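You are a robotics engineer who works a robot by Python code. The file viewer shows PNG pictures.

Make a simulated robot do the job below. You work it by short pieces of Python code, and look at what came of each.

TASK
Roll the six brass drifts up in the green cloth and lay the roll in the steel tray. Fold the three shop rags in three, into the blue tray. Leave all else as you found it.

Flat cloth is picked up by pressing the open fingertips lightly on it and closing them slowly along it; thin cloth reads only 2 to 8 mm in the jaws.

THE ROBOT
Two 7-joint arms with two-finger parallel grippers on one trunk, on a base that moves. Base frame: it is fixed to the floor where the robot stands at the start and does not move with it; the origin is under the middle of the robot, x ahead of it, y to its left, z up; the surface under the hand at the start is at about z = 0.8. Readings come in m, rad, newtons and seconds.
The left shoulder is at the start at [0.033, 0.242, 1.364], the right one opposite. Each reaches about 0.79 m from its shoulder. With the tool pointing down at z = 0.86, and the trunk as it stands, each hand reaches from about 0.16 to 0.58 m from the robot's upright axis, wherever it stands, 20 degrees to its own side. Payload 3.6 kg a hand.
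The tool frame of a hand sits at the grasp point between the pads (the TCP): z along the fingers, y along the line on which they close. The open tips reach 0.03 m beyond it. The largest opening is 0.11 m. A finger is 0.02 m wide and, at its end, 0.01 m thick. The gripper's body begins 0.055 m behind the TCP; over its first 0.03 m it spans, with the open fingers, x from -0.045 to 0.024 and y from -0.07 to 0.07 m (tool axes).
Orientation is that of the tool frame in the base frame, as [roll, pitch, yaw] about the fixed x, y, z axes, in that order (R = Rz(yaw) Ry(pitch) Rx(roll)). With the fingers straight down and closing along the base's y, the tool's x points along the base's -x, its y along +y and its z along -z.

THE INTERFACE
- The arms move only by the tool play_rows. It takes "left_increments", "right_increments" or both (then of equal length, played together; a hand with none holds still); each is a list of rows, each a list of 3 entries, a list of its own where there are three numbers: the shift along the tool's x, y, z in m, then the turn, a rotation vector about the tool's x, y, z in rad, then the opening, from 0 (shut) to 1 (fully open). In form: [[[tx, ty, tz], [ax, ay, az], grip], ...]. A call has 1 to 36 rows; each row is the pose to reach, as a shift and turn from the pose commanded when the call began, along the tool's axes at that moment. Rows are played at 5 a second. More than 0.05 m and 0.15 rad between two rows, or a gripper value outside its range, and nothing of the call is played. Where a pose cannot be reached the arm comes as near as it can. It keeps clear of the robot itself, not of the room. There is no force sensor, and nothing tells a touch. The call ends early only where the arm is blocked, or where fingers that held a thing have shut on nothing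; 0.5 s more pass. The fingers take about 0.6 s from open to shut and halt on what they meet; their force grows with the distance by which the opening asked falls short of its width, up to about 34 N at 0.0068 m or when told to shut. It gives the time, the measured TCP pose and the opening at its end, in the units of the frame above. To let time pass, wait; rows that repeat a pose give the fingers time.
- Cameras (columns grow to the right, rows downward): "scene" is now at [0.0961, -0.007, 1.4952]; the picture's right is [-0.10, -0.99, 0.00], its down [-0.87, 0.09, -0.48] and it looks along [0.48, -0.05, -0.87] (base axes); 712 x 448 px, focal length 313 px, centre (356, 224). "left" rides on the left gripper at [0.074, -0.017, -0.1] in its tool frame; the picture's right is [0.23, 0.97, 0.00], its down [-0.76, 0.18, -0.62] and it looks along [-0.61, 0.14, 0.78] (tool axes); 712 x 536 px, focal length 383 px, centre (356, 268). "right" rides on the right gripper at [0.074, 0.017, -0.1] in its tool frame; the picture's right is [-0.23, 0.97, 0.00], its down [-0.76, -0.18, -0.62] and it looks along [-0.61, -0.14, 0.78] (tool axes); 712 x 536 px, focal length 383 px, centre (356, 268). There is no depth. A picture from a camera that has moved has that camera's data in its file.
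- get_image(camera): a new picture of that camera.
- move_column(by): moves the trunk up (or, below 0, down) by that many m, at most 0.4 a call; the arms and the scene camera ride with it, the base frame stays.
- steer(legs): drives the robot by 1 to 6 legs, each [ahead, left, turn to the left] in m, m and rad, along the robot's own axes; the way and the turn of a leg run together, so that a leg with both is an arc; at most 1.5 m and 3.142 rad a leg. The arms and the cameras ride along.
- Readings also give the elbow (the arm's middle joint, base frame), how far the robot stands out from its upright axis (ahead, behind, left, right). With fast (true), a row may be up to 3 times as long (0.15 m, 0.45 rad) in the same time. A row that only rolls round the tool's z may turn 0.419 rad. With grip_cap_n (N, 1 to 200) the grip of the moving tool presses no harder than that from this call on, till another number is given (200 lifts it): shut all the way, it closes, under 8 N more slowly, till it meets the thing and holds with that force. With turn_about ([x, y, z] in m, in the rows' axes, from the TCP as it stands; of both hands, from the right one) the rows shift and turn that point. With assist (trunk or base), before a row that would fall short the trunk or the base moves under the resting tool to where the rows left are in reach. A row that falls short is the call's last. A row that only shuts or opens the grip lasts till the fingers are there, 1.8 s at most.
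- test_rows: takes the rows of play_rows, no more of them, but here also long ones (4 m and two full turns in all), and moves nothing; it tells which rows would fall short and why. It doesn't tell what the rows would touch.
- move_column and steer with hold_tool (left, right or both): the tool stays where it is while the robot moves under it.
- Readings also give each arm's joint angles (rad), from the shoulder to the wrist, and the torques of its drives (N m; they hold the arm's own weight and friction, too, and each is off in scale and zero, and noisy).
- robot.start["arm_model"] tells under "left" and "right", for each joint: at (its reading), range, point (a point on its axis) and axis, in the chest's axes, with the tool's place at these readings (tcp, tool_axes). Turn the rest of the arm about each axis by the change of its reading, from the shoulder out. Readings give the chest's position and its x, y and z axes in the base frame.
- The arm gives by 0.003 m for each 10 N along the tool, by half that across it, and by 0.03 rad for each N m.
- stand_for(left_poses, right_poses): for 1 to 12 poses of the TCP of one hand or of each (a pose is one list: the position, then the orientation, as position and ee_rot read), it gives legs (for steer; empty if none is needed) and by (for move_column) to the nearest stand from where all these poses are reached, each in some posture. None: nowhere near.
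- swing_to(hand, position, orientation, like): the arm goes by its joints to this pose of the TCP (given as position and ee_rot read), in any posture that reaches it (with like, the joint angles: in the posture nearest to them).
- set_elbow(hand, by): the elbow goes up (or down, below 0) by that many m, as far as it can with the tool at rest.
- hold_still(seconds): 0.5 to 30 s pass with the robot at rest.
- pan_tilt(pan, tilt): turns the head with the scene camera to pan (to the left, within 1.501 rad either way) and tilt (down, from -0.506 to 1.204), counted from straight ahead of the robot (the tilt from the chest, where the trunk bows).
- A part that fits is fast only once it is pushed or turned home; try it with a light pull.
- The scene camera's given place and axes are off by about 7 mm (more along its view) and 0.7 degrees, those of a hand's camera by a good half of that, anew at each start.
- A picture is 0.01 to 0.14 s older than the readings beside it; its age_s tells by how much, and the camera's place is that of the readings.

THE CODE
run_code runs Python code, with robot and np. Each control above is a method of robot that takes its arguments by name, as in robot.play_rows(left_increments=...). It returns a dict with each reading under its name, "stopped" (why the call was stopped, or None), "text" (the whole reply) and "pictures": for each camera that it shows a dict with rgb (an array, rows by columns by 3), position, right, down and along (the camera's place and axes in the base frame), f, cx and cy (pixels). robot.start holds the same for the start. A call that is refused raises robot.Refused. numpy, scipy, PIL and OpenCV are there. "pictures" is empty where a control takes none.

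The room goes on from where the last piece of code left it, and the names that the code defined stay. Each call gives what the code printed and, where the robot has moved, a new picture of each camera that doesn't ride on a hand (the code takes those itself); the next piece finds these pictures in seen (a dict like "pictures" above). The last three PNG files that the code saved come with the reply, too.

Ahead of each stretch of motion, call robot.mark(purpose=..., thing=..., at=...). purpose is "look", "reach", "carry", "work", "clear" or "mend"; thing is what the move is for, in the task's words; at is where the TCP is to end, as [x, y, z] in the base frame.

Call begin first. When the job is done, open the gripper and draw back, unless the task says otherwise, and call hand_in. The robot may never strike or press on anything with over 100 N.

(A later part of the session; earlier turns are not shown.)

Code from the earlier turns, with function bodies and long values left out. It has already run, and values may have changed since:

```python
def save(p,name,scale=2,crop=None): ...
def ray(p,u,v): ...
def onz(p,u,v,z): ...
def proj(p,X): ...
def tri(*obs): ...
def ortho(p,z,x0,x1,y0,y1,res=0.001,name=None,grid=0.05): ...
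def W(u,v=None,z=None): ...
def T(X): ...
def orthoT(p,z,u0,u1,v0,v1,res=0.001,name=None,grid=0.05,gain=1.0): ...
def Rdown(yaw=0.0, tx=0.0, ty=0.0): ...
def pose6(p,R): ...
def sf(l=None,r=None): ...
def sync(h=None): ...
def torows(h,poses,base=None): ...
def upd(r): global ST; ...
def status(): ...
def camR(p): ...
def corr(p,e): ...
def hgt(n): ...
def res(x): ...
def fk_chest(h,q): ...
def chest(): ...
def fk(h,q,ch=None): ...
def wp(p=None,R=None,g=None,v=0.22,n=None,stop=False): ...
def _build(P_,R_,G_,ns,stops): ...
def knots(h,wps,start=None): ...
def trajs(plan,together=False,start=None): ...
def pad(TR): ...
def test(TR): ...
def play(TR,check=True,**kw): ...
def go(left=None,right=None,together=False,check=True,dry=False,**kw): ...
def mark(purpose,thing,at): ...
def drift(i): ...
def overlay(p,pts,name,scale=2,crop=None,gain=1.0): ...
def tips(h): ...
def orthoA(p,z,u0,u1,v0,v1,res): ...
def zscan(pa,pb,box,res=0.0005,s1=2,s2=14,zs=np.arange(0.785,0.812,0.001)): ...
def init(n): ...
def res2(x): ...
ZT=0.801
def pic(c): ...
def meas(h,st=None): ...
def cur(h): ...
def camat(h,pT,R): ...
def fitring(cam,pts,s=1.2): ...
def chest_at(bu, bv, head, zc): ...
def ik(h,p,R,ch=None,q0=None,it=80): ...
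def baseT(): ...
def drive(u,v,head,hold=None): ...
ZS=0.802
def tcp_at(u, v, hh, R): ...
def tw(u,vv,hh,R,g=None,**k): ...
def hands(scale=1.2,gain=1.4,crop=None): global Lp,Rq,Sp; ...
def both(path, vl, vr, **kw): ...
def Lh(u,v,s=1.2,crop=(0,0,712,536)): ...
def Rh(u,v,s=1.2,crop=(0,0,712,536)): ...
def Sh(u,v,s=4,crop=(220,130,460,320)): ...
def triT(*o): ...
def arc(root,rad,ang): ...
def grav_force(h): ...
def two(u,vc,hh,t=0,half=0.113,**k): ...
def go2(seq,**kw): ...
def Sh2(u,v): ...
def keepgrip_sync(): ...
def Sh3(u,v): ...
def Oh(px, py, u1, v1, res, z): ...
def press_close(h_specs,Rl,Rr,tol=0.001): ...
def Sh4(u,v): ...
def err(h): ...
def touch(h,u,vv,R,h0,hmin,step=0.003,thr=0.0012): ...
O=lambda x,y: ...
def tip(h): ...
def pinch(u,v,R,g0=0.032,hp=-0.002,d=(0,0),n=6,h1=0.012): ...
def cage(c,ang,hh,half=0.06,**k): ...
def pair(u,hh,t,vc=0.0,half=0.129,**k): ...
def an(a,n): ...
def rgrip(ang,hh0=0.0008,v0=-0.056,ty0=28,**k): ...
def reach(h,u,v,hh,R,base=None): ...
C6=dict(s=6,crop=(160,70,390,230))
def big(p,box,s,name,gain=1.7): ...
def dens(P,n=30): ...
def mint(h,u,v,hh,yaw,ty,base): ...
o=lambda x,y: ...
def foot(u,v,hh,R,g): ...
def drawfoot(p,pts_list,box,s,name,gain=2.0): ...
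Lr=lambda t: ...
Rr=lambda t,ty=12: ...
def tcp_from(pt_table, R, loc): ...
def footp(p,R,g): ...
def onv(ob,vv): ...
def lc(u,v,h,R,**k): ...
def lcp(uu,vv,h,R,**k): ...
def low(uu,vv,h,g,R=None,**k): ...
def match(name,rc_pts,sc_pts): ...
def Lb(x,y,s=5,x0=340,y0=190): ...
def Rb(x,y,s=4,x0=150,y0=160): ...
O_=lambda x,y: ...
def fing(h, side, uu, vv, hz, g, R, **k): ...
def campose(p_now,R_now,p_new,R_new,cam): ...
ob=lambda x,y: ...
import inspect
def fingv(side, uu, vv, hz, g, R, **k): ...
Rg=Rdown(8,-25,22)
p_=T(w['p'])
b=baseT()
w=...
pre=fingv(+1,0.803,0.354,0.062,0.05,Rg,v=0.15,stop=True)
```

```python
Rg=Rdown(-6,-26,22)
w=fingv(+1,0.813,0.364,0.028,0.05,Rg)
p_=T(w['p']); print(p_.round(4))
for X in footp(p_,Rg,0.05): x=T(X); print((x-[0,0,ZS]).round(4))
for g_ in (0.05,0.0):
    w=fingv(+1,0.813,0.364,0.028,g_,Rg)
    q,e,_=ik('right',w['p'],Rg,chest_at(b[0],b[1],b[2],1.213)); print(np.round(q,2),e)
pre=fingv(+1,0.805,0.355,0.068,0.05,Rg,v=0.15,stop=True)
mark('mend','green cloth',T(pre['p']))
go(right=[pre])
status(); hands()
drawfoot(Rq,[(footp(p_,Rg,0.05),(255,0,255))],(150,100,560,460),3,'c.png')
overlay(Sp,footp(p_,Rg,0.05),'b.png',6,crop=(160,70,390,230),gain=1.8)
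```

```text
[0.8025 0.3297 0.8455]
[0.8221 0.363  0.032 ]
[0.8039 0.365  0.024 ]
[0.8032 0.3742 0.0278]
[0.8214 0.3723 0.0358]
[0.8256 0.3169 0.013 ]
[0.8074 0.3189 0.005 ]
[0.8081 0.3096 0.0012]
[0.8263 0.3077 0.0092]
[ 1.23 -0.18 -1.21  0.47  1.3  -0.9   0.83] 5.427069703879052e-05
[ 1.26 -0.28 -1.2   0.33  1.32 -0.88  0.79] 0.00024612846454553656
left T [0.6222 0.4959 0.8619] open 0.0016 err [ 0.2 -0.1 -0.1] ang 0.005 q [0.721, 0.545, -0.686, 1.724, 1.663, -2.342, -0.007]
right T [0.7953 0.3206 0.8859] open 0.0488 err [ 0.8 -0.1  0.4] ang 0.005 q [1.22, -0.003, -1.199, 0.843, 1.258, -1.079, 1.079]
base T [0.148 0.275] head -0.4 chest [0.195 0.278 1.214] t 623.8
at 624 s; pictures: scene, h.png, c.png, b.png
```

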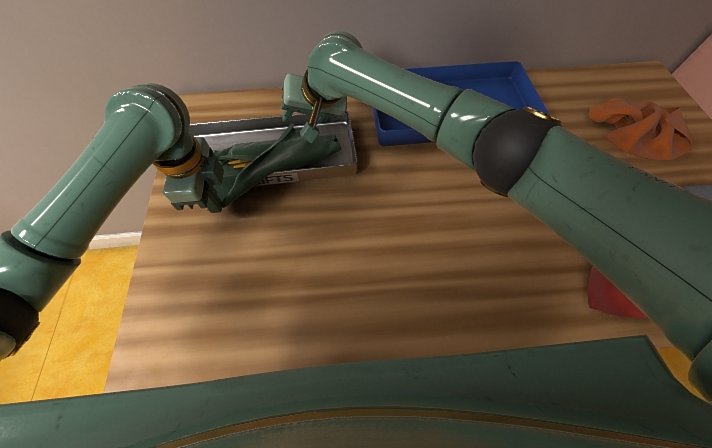

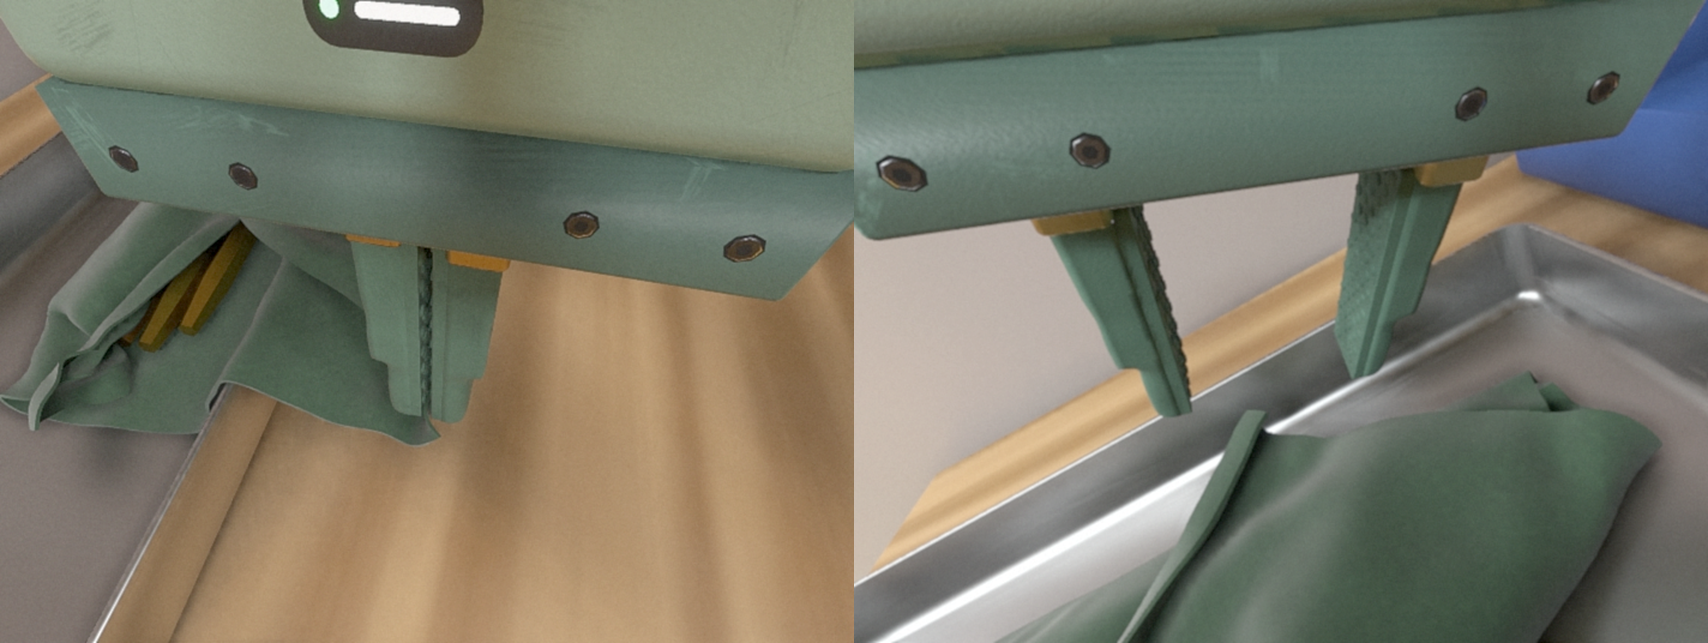

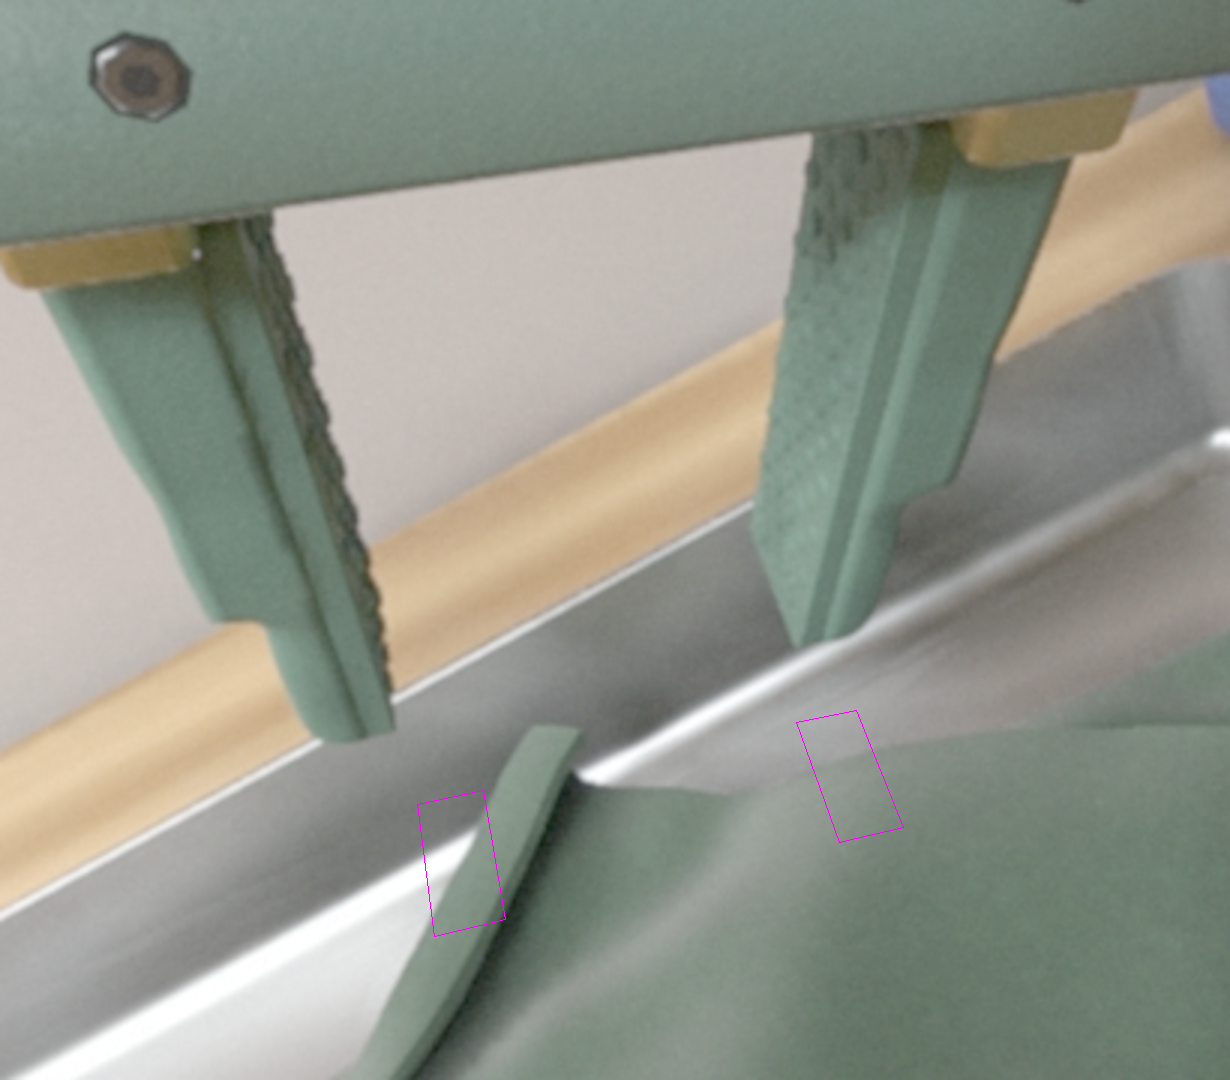

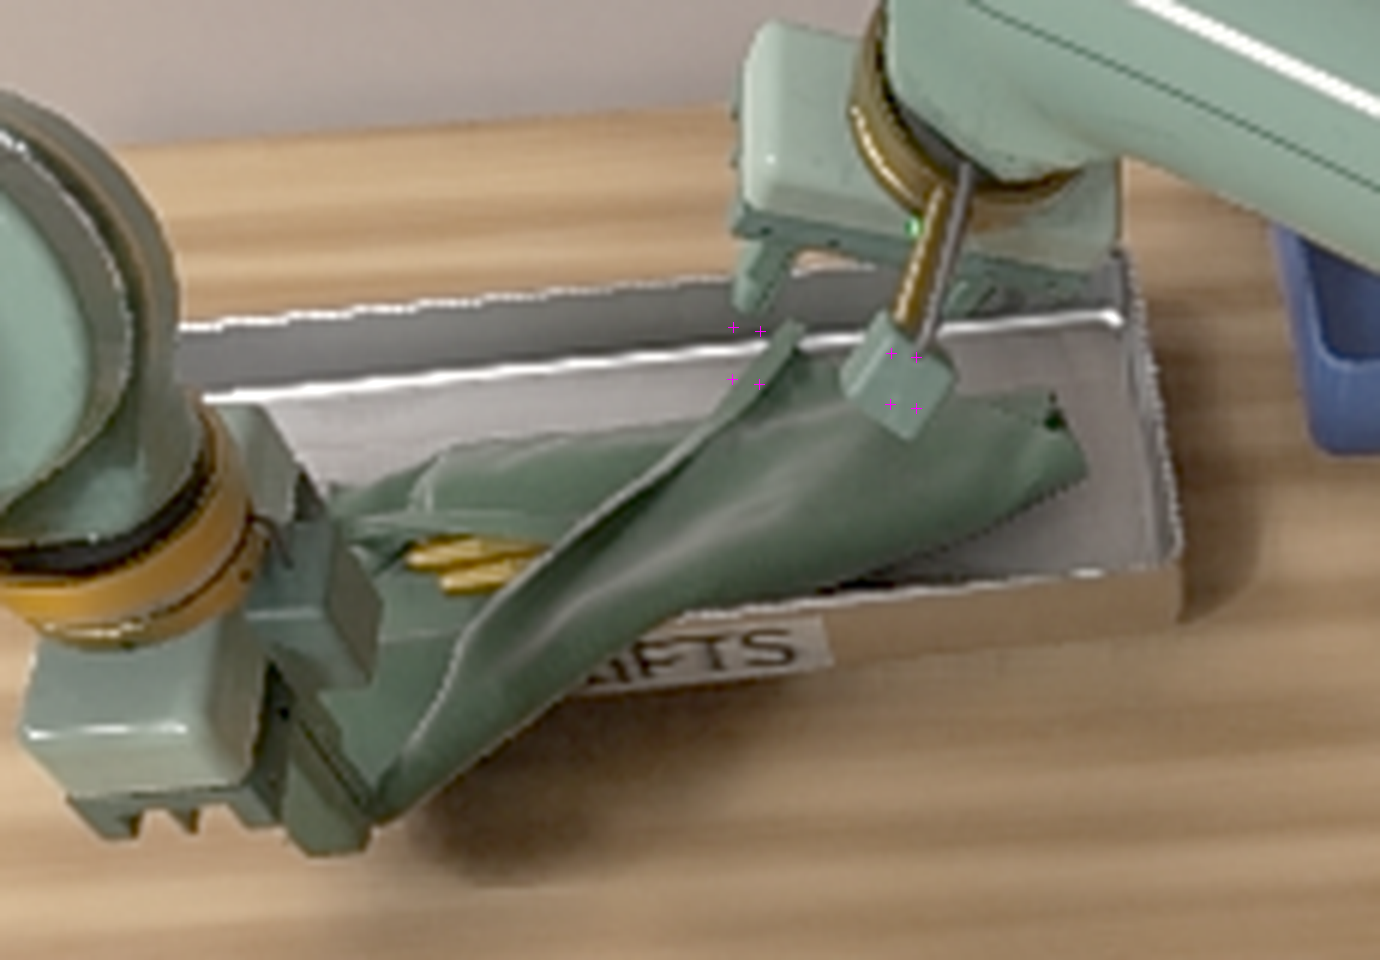

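```python
mark('mend','green cloth',(0.80,0.345,0.845))
go(right=[fingv(+1,0.813,0.366,0.0315,0.046,Rg,v=0.06,stop=True),fingv(+1,0.812,0.356,0.020,0.005,Rg,n=6),fingv(+1,0.812,0.355,0.020,0.0,Rg,n=2,stop=True)])
status(); hands()
overlay(Sp,[],'b.png',6,crop=(160,70,390,230),gain=1.8)
```

```text
left T [0.6222 0.4962 0.8619] open 0.0016 err [ 0.2  0.2 -0.1] ang 0.005 q [0.721, 0.545, -0.686, 1.724, 1.663, -2.342, -0.007]
right T [0.8006 0.3443 0.8475] open 0.0016 err [0.8 0.6 0.5] ang 0.002 q [1.215, -0.195, -1.176, 0.476, 1.251, -0.906, 0.855]
base T [0.148 0.275] head -0.4 chest [0.195 0.278 1.214] t 632.0
at 632 s; pictures: scene, h.png, b.png
```

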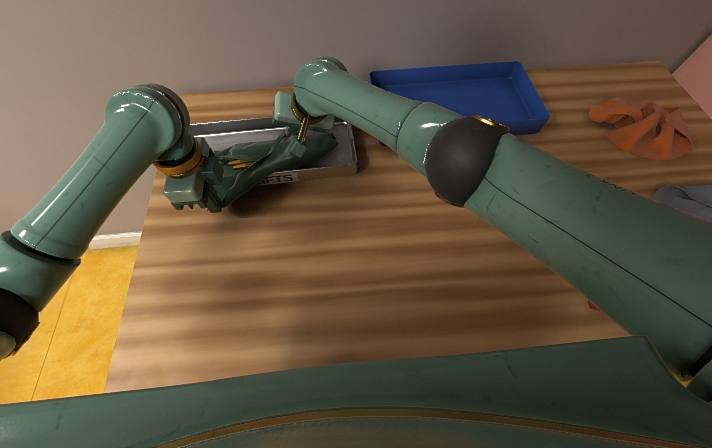

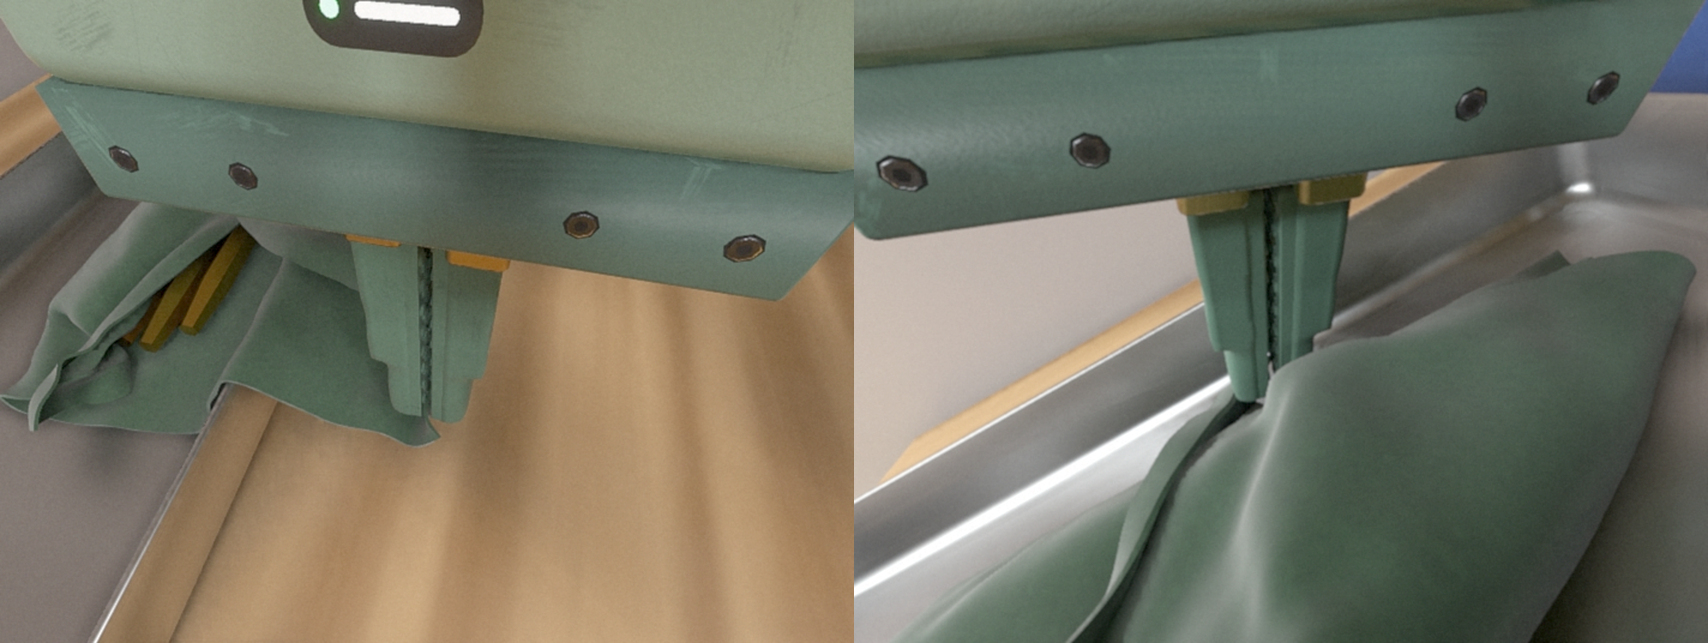

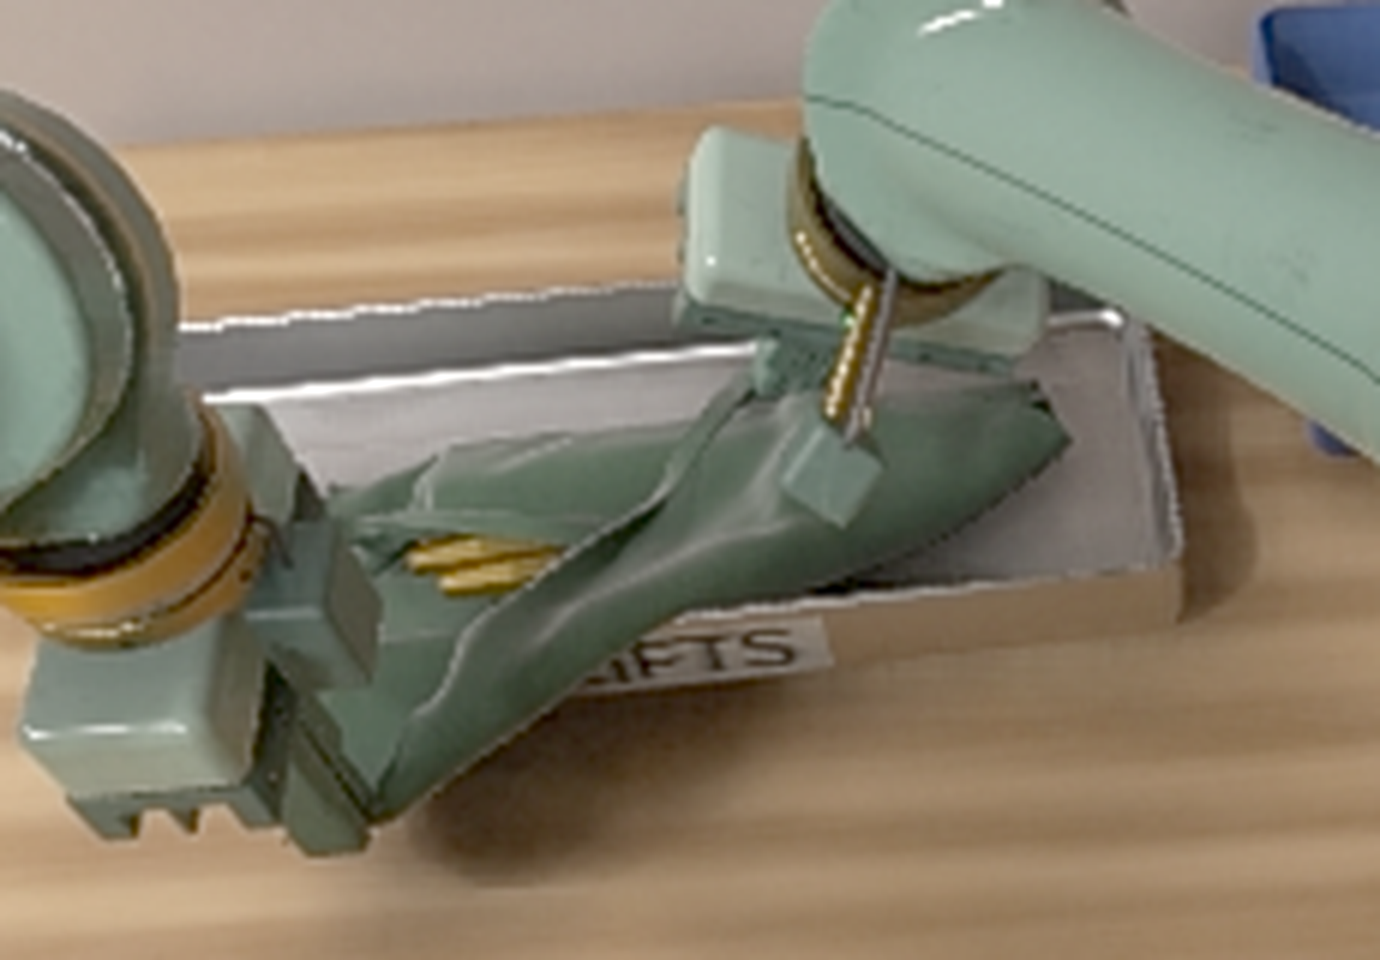

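```python
mark('mend','green cloth',(0.64,0.255,0.87))
go(right=[tw(0.795,0.335,0.058,Rdown(12,-24,22),v=0.12),tw(0.745,0.295,0.09,Rdown(45,-16,22),v=0.14),tw(0.685,0.265,0.078,Rdown(75,-8,20),v=0.14),tw(0.64,0.256,0.04,Rdown(97,0,18),v=0.12,stop=True)])
status(); hands()
overlay(Sp,[],'b.png',6,crop=(160,70,390,230),gain=1.8)
```

```text
left T [0.6223 0.4961 0.8619] open 0.0016 err [ 0.3  0.1 -0.1] ang 0.003 q [0.723, 0.546, -0.686, 1.726, 1.665, -2.342, -0.005]
right T [0.6404 0.2468 0.8741] open 0.0008 err [0.4 0.  0.5] ang 0.005 q [1.168, 0.382, -1.319, 1.511, 1.691, -1.545, -0.202]
base T [0.148 0.275] head -0.4 chest [0.196 0.278 1.214] t 635.1
at 635 s; pictures: scene, h.png, b.png
```

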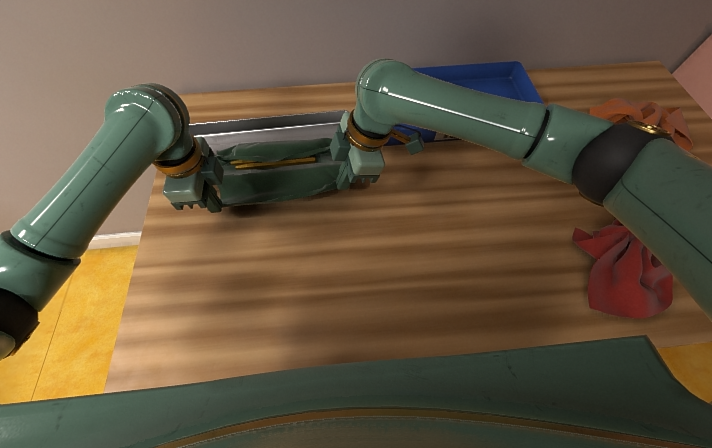

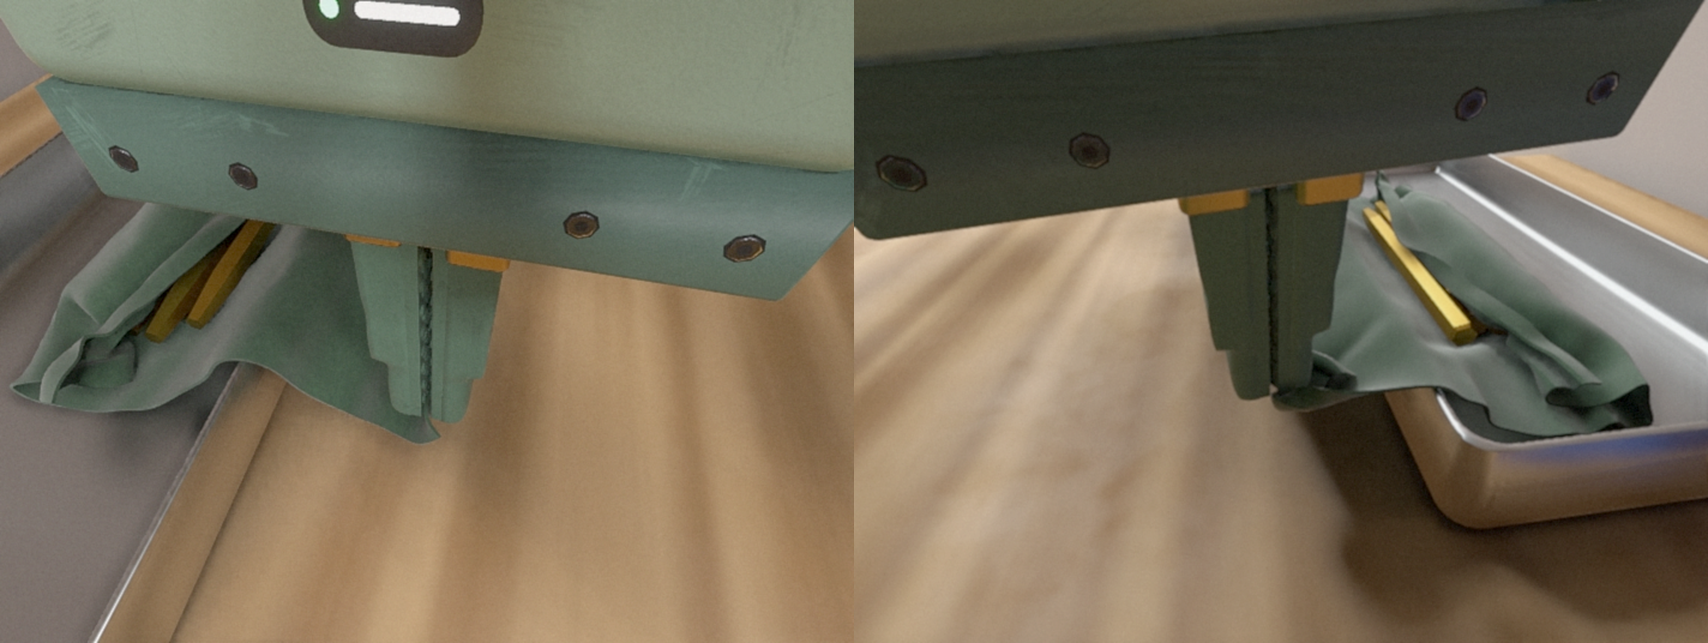

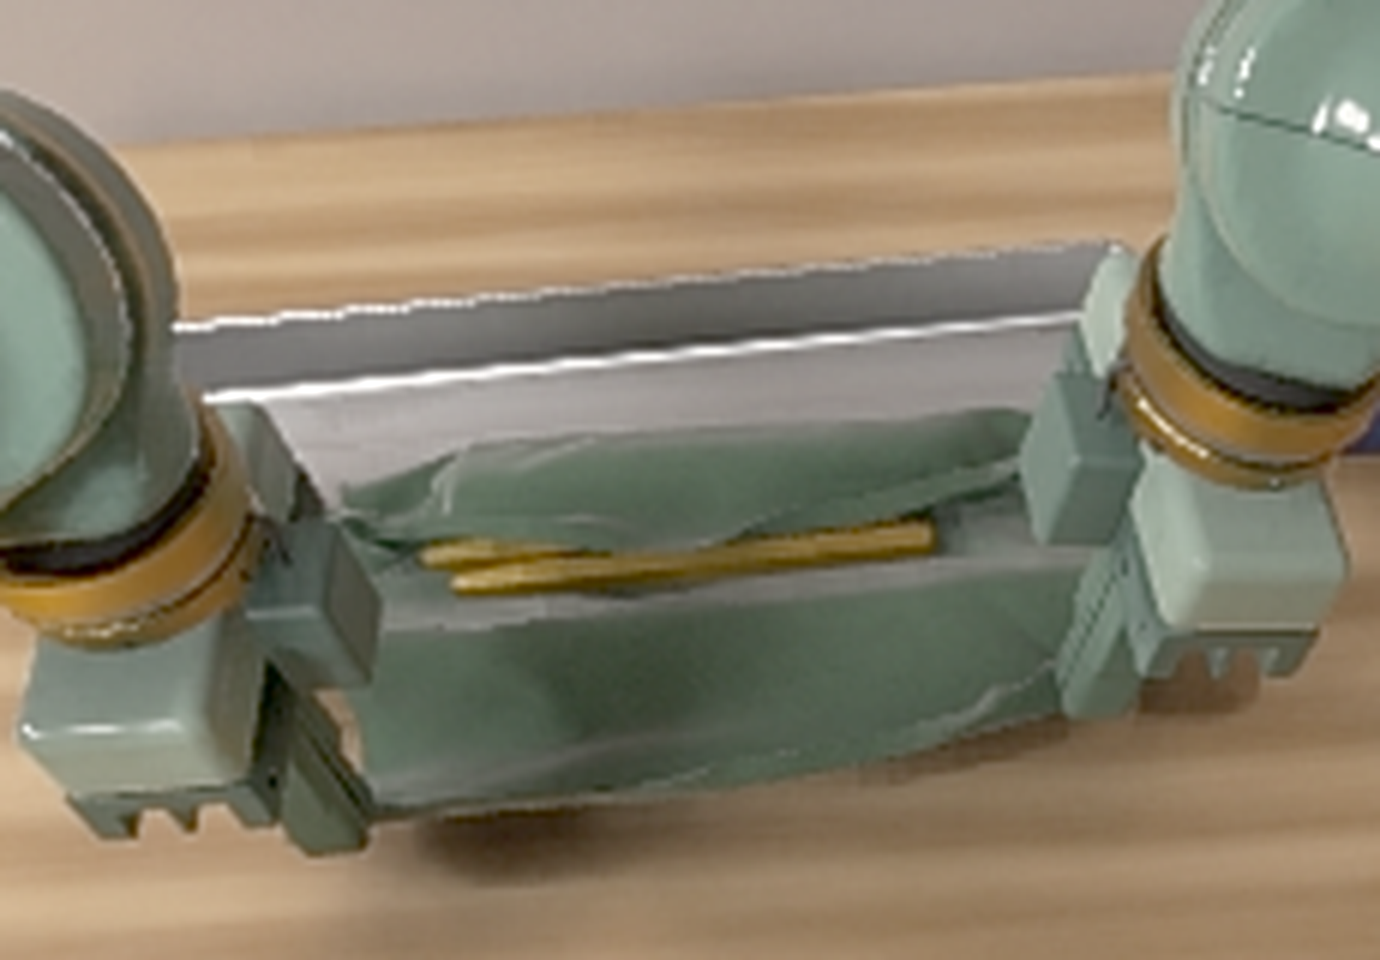

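```python
big(Rq,(300,130,712,420),3.6,'c.png',gain=2.0)
big(Lp,(0,140,400,400),3.6,'d.png',gain=1.8)
orthoT(Sp,ZT+0.015,0.58,0.88,0.18,0.62,0.0004,'e.png',grid=0.02,gain=1.8)
```

```text
at 635 s; pictures: c.png, d.png, e.png
```

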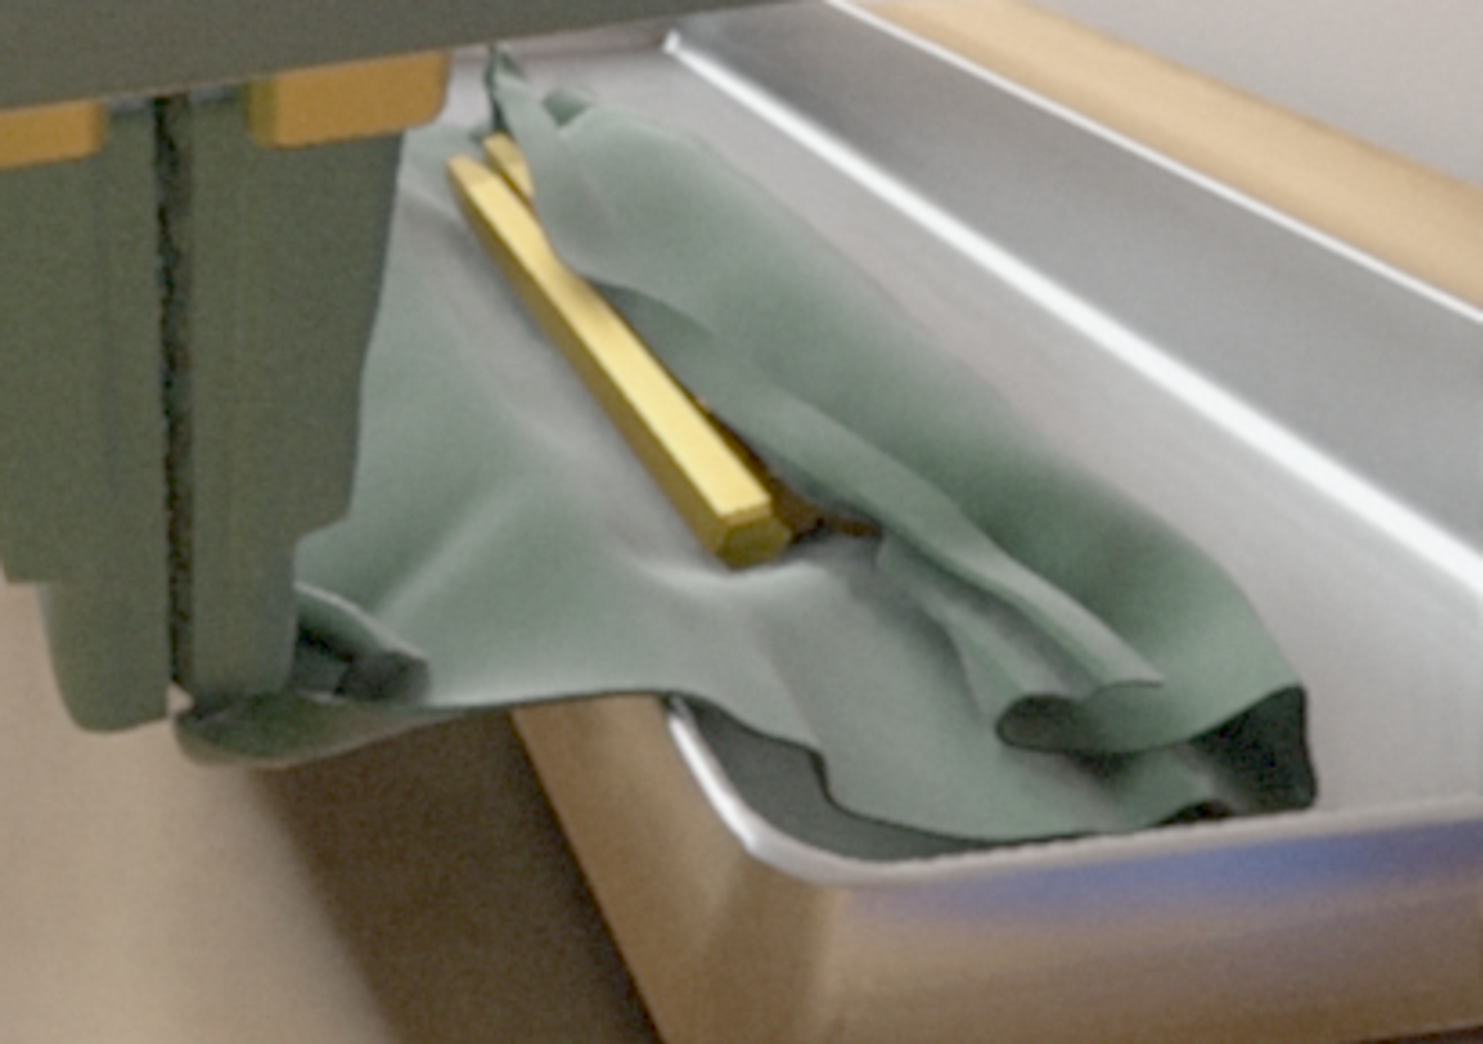

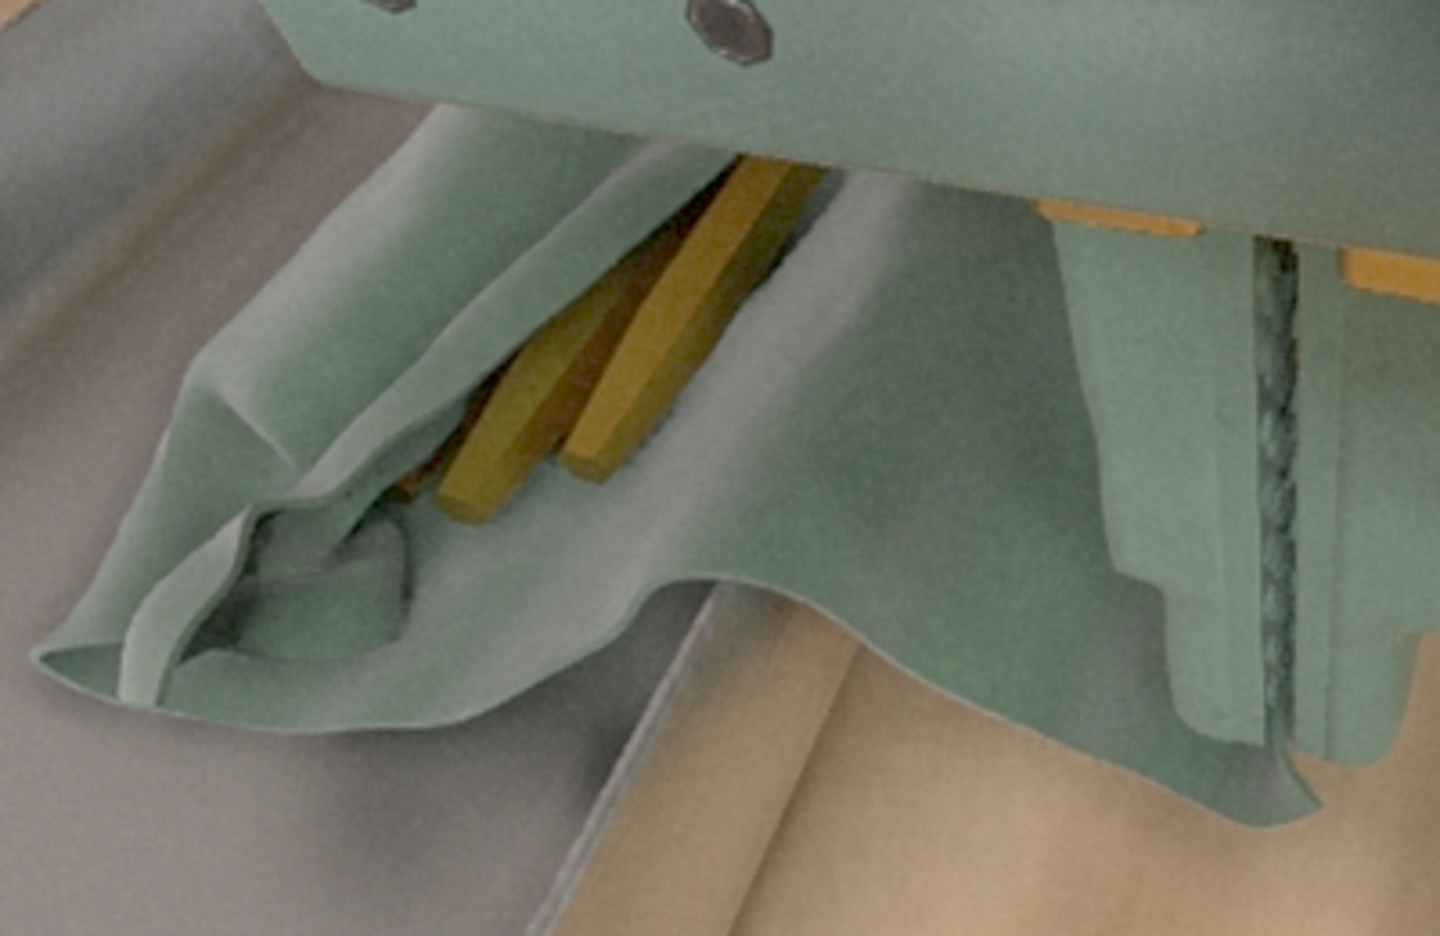

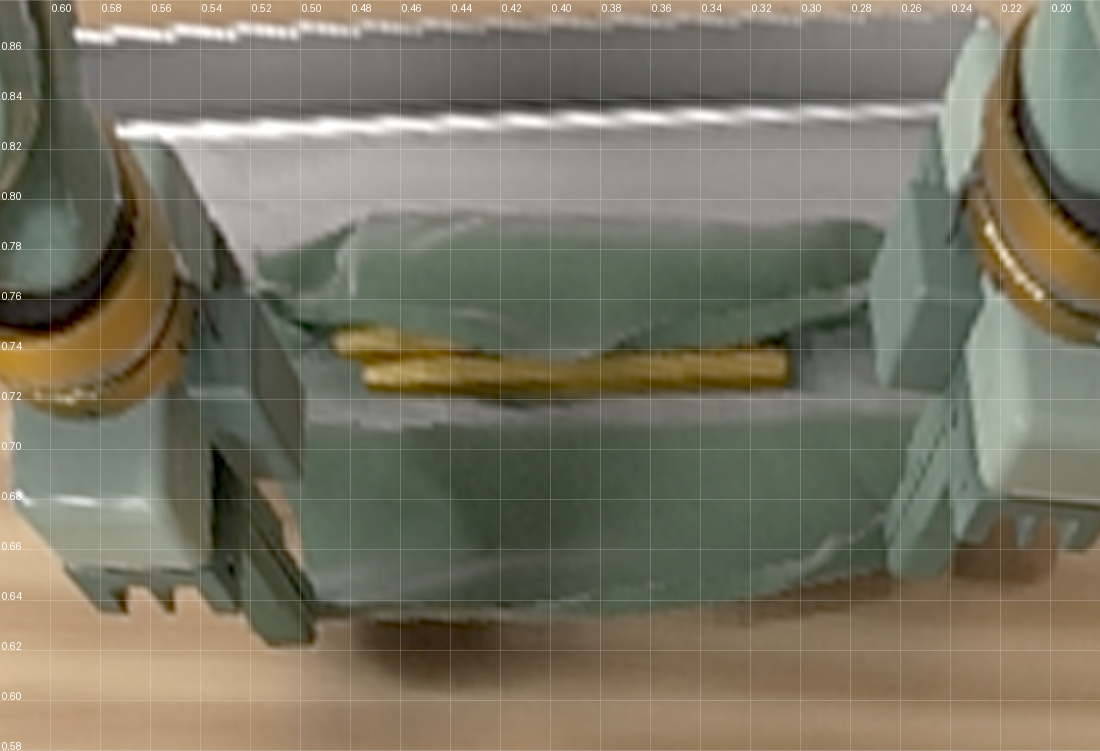

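```python
Lp0,Rq0=Lp,Rq
mark('mend','green cloth',(0.613,0.496,0.846))
RL=Rdown(-90,0,0); RR=Rdown(97,0,18)
go2([(tw(0.612,0.496,0.015,RL,n=5,stop=True),tw(0.628,0.257,0.019,RR,n=5,stop=True)),
     (tw(0.612,0.496,0.017,RL,g=0.026,n=2),tw(0.628,0.257,0.021,RR,g=0.026,n=2)),
     (tw(0.625,0.505,0.065,RL,v=0.15),tw(0.635,0.25,0.068,RR,v=0.15)),
     (tw(0.74,0.525,0.075,RL,v=0.2,stop=True),tw(0.74,0.245,0.075,Rdown(92,-10,15),v=0.2,stop=True))])
status(); hands()
overlay(Sp,[],'b.png',6,crop=(160,70,390,230),gain=1.8)
```

```text
left T [0.7398 0.5244 0.9072] open 0.0257 err [-0.2 -0.6  0.2] ang 0.008 q [1.037, 0.358, -0.599, 1.155, 1.559, -2.32, -0.353]
right T [0.736  0.2369 0.908 ] open 0.0257 err [ 1.1 -0.3 -0. ] ang 0.007 q [1.283, 0.265, -1.269, 1.21, 1.625, -1.531, -0.314]
base T [0.148 0.275] head -0.4 chest [0.196 0.278 1.213] t 638.5
at 638 s; pictures: scene, h.png, b.png
```

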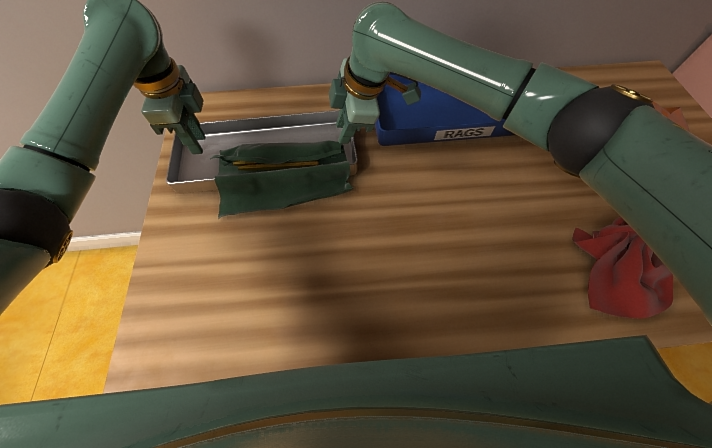

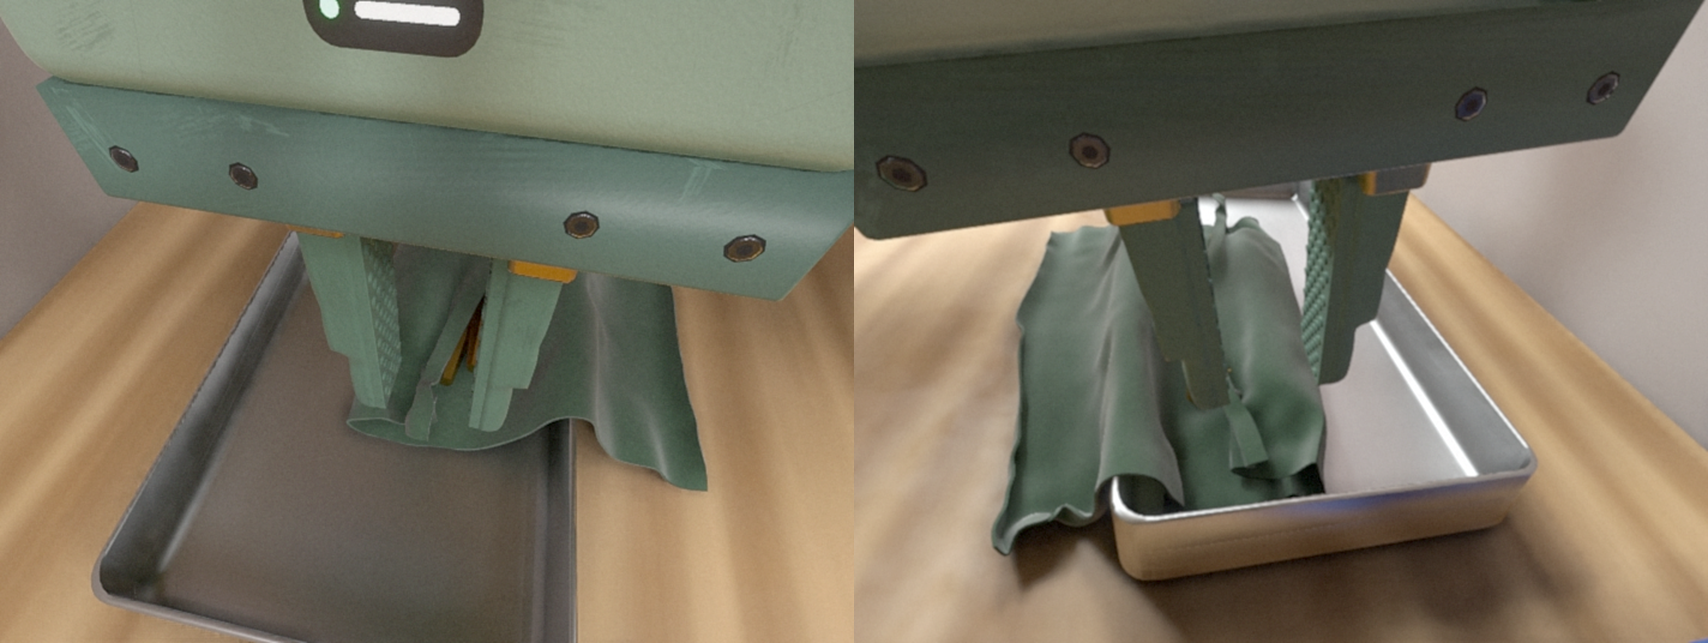

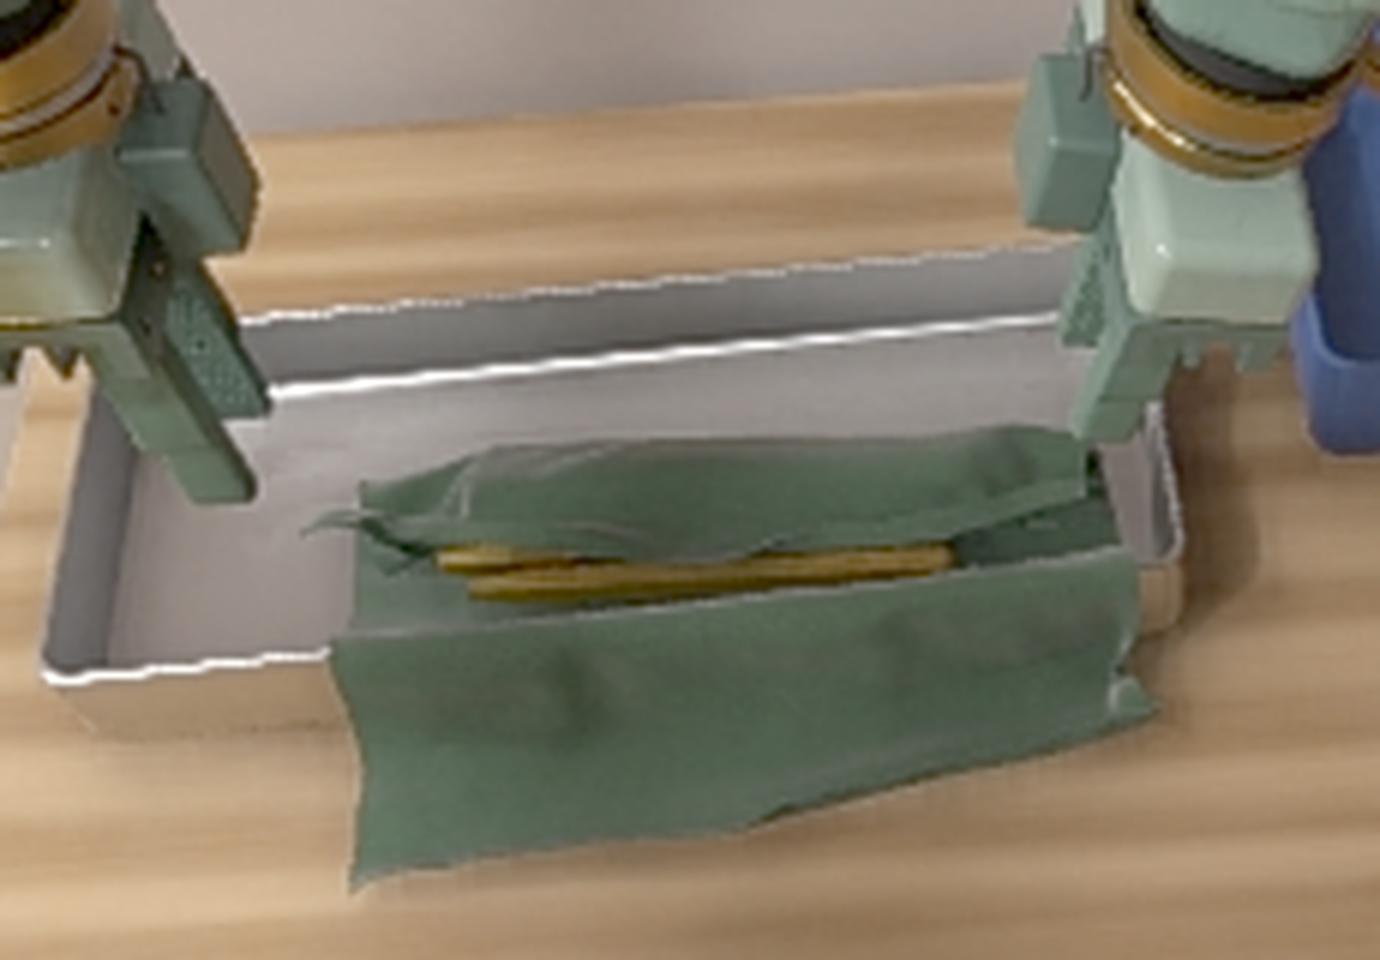

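```python
big(Rq,(80,150,440,480),4,'c.png',gain=2.0)
big(Lp,(260,190,620,430),4,'d.png',gain=1.8)
orthoT(Sp,ZT+0.015,0.58,0.88,0.18,0.62,0.0004,'e.png',grid=0.02,gain=1.8)
```

```text
at 638 s; pictures: c.png, d.png, e.png
```

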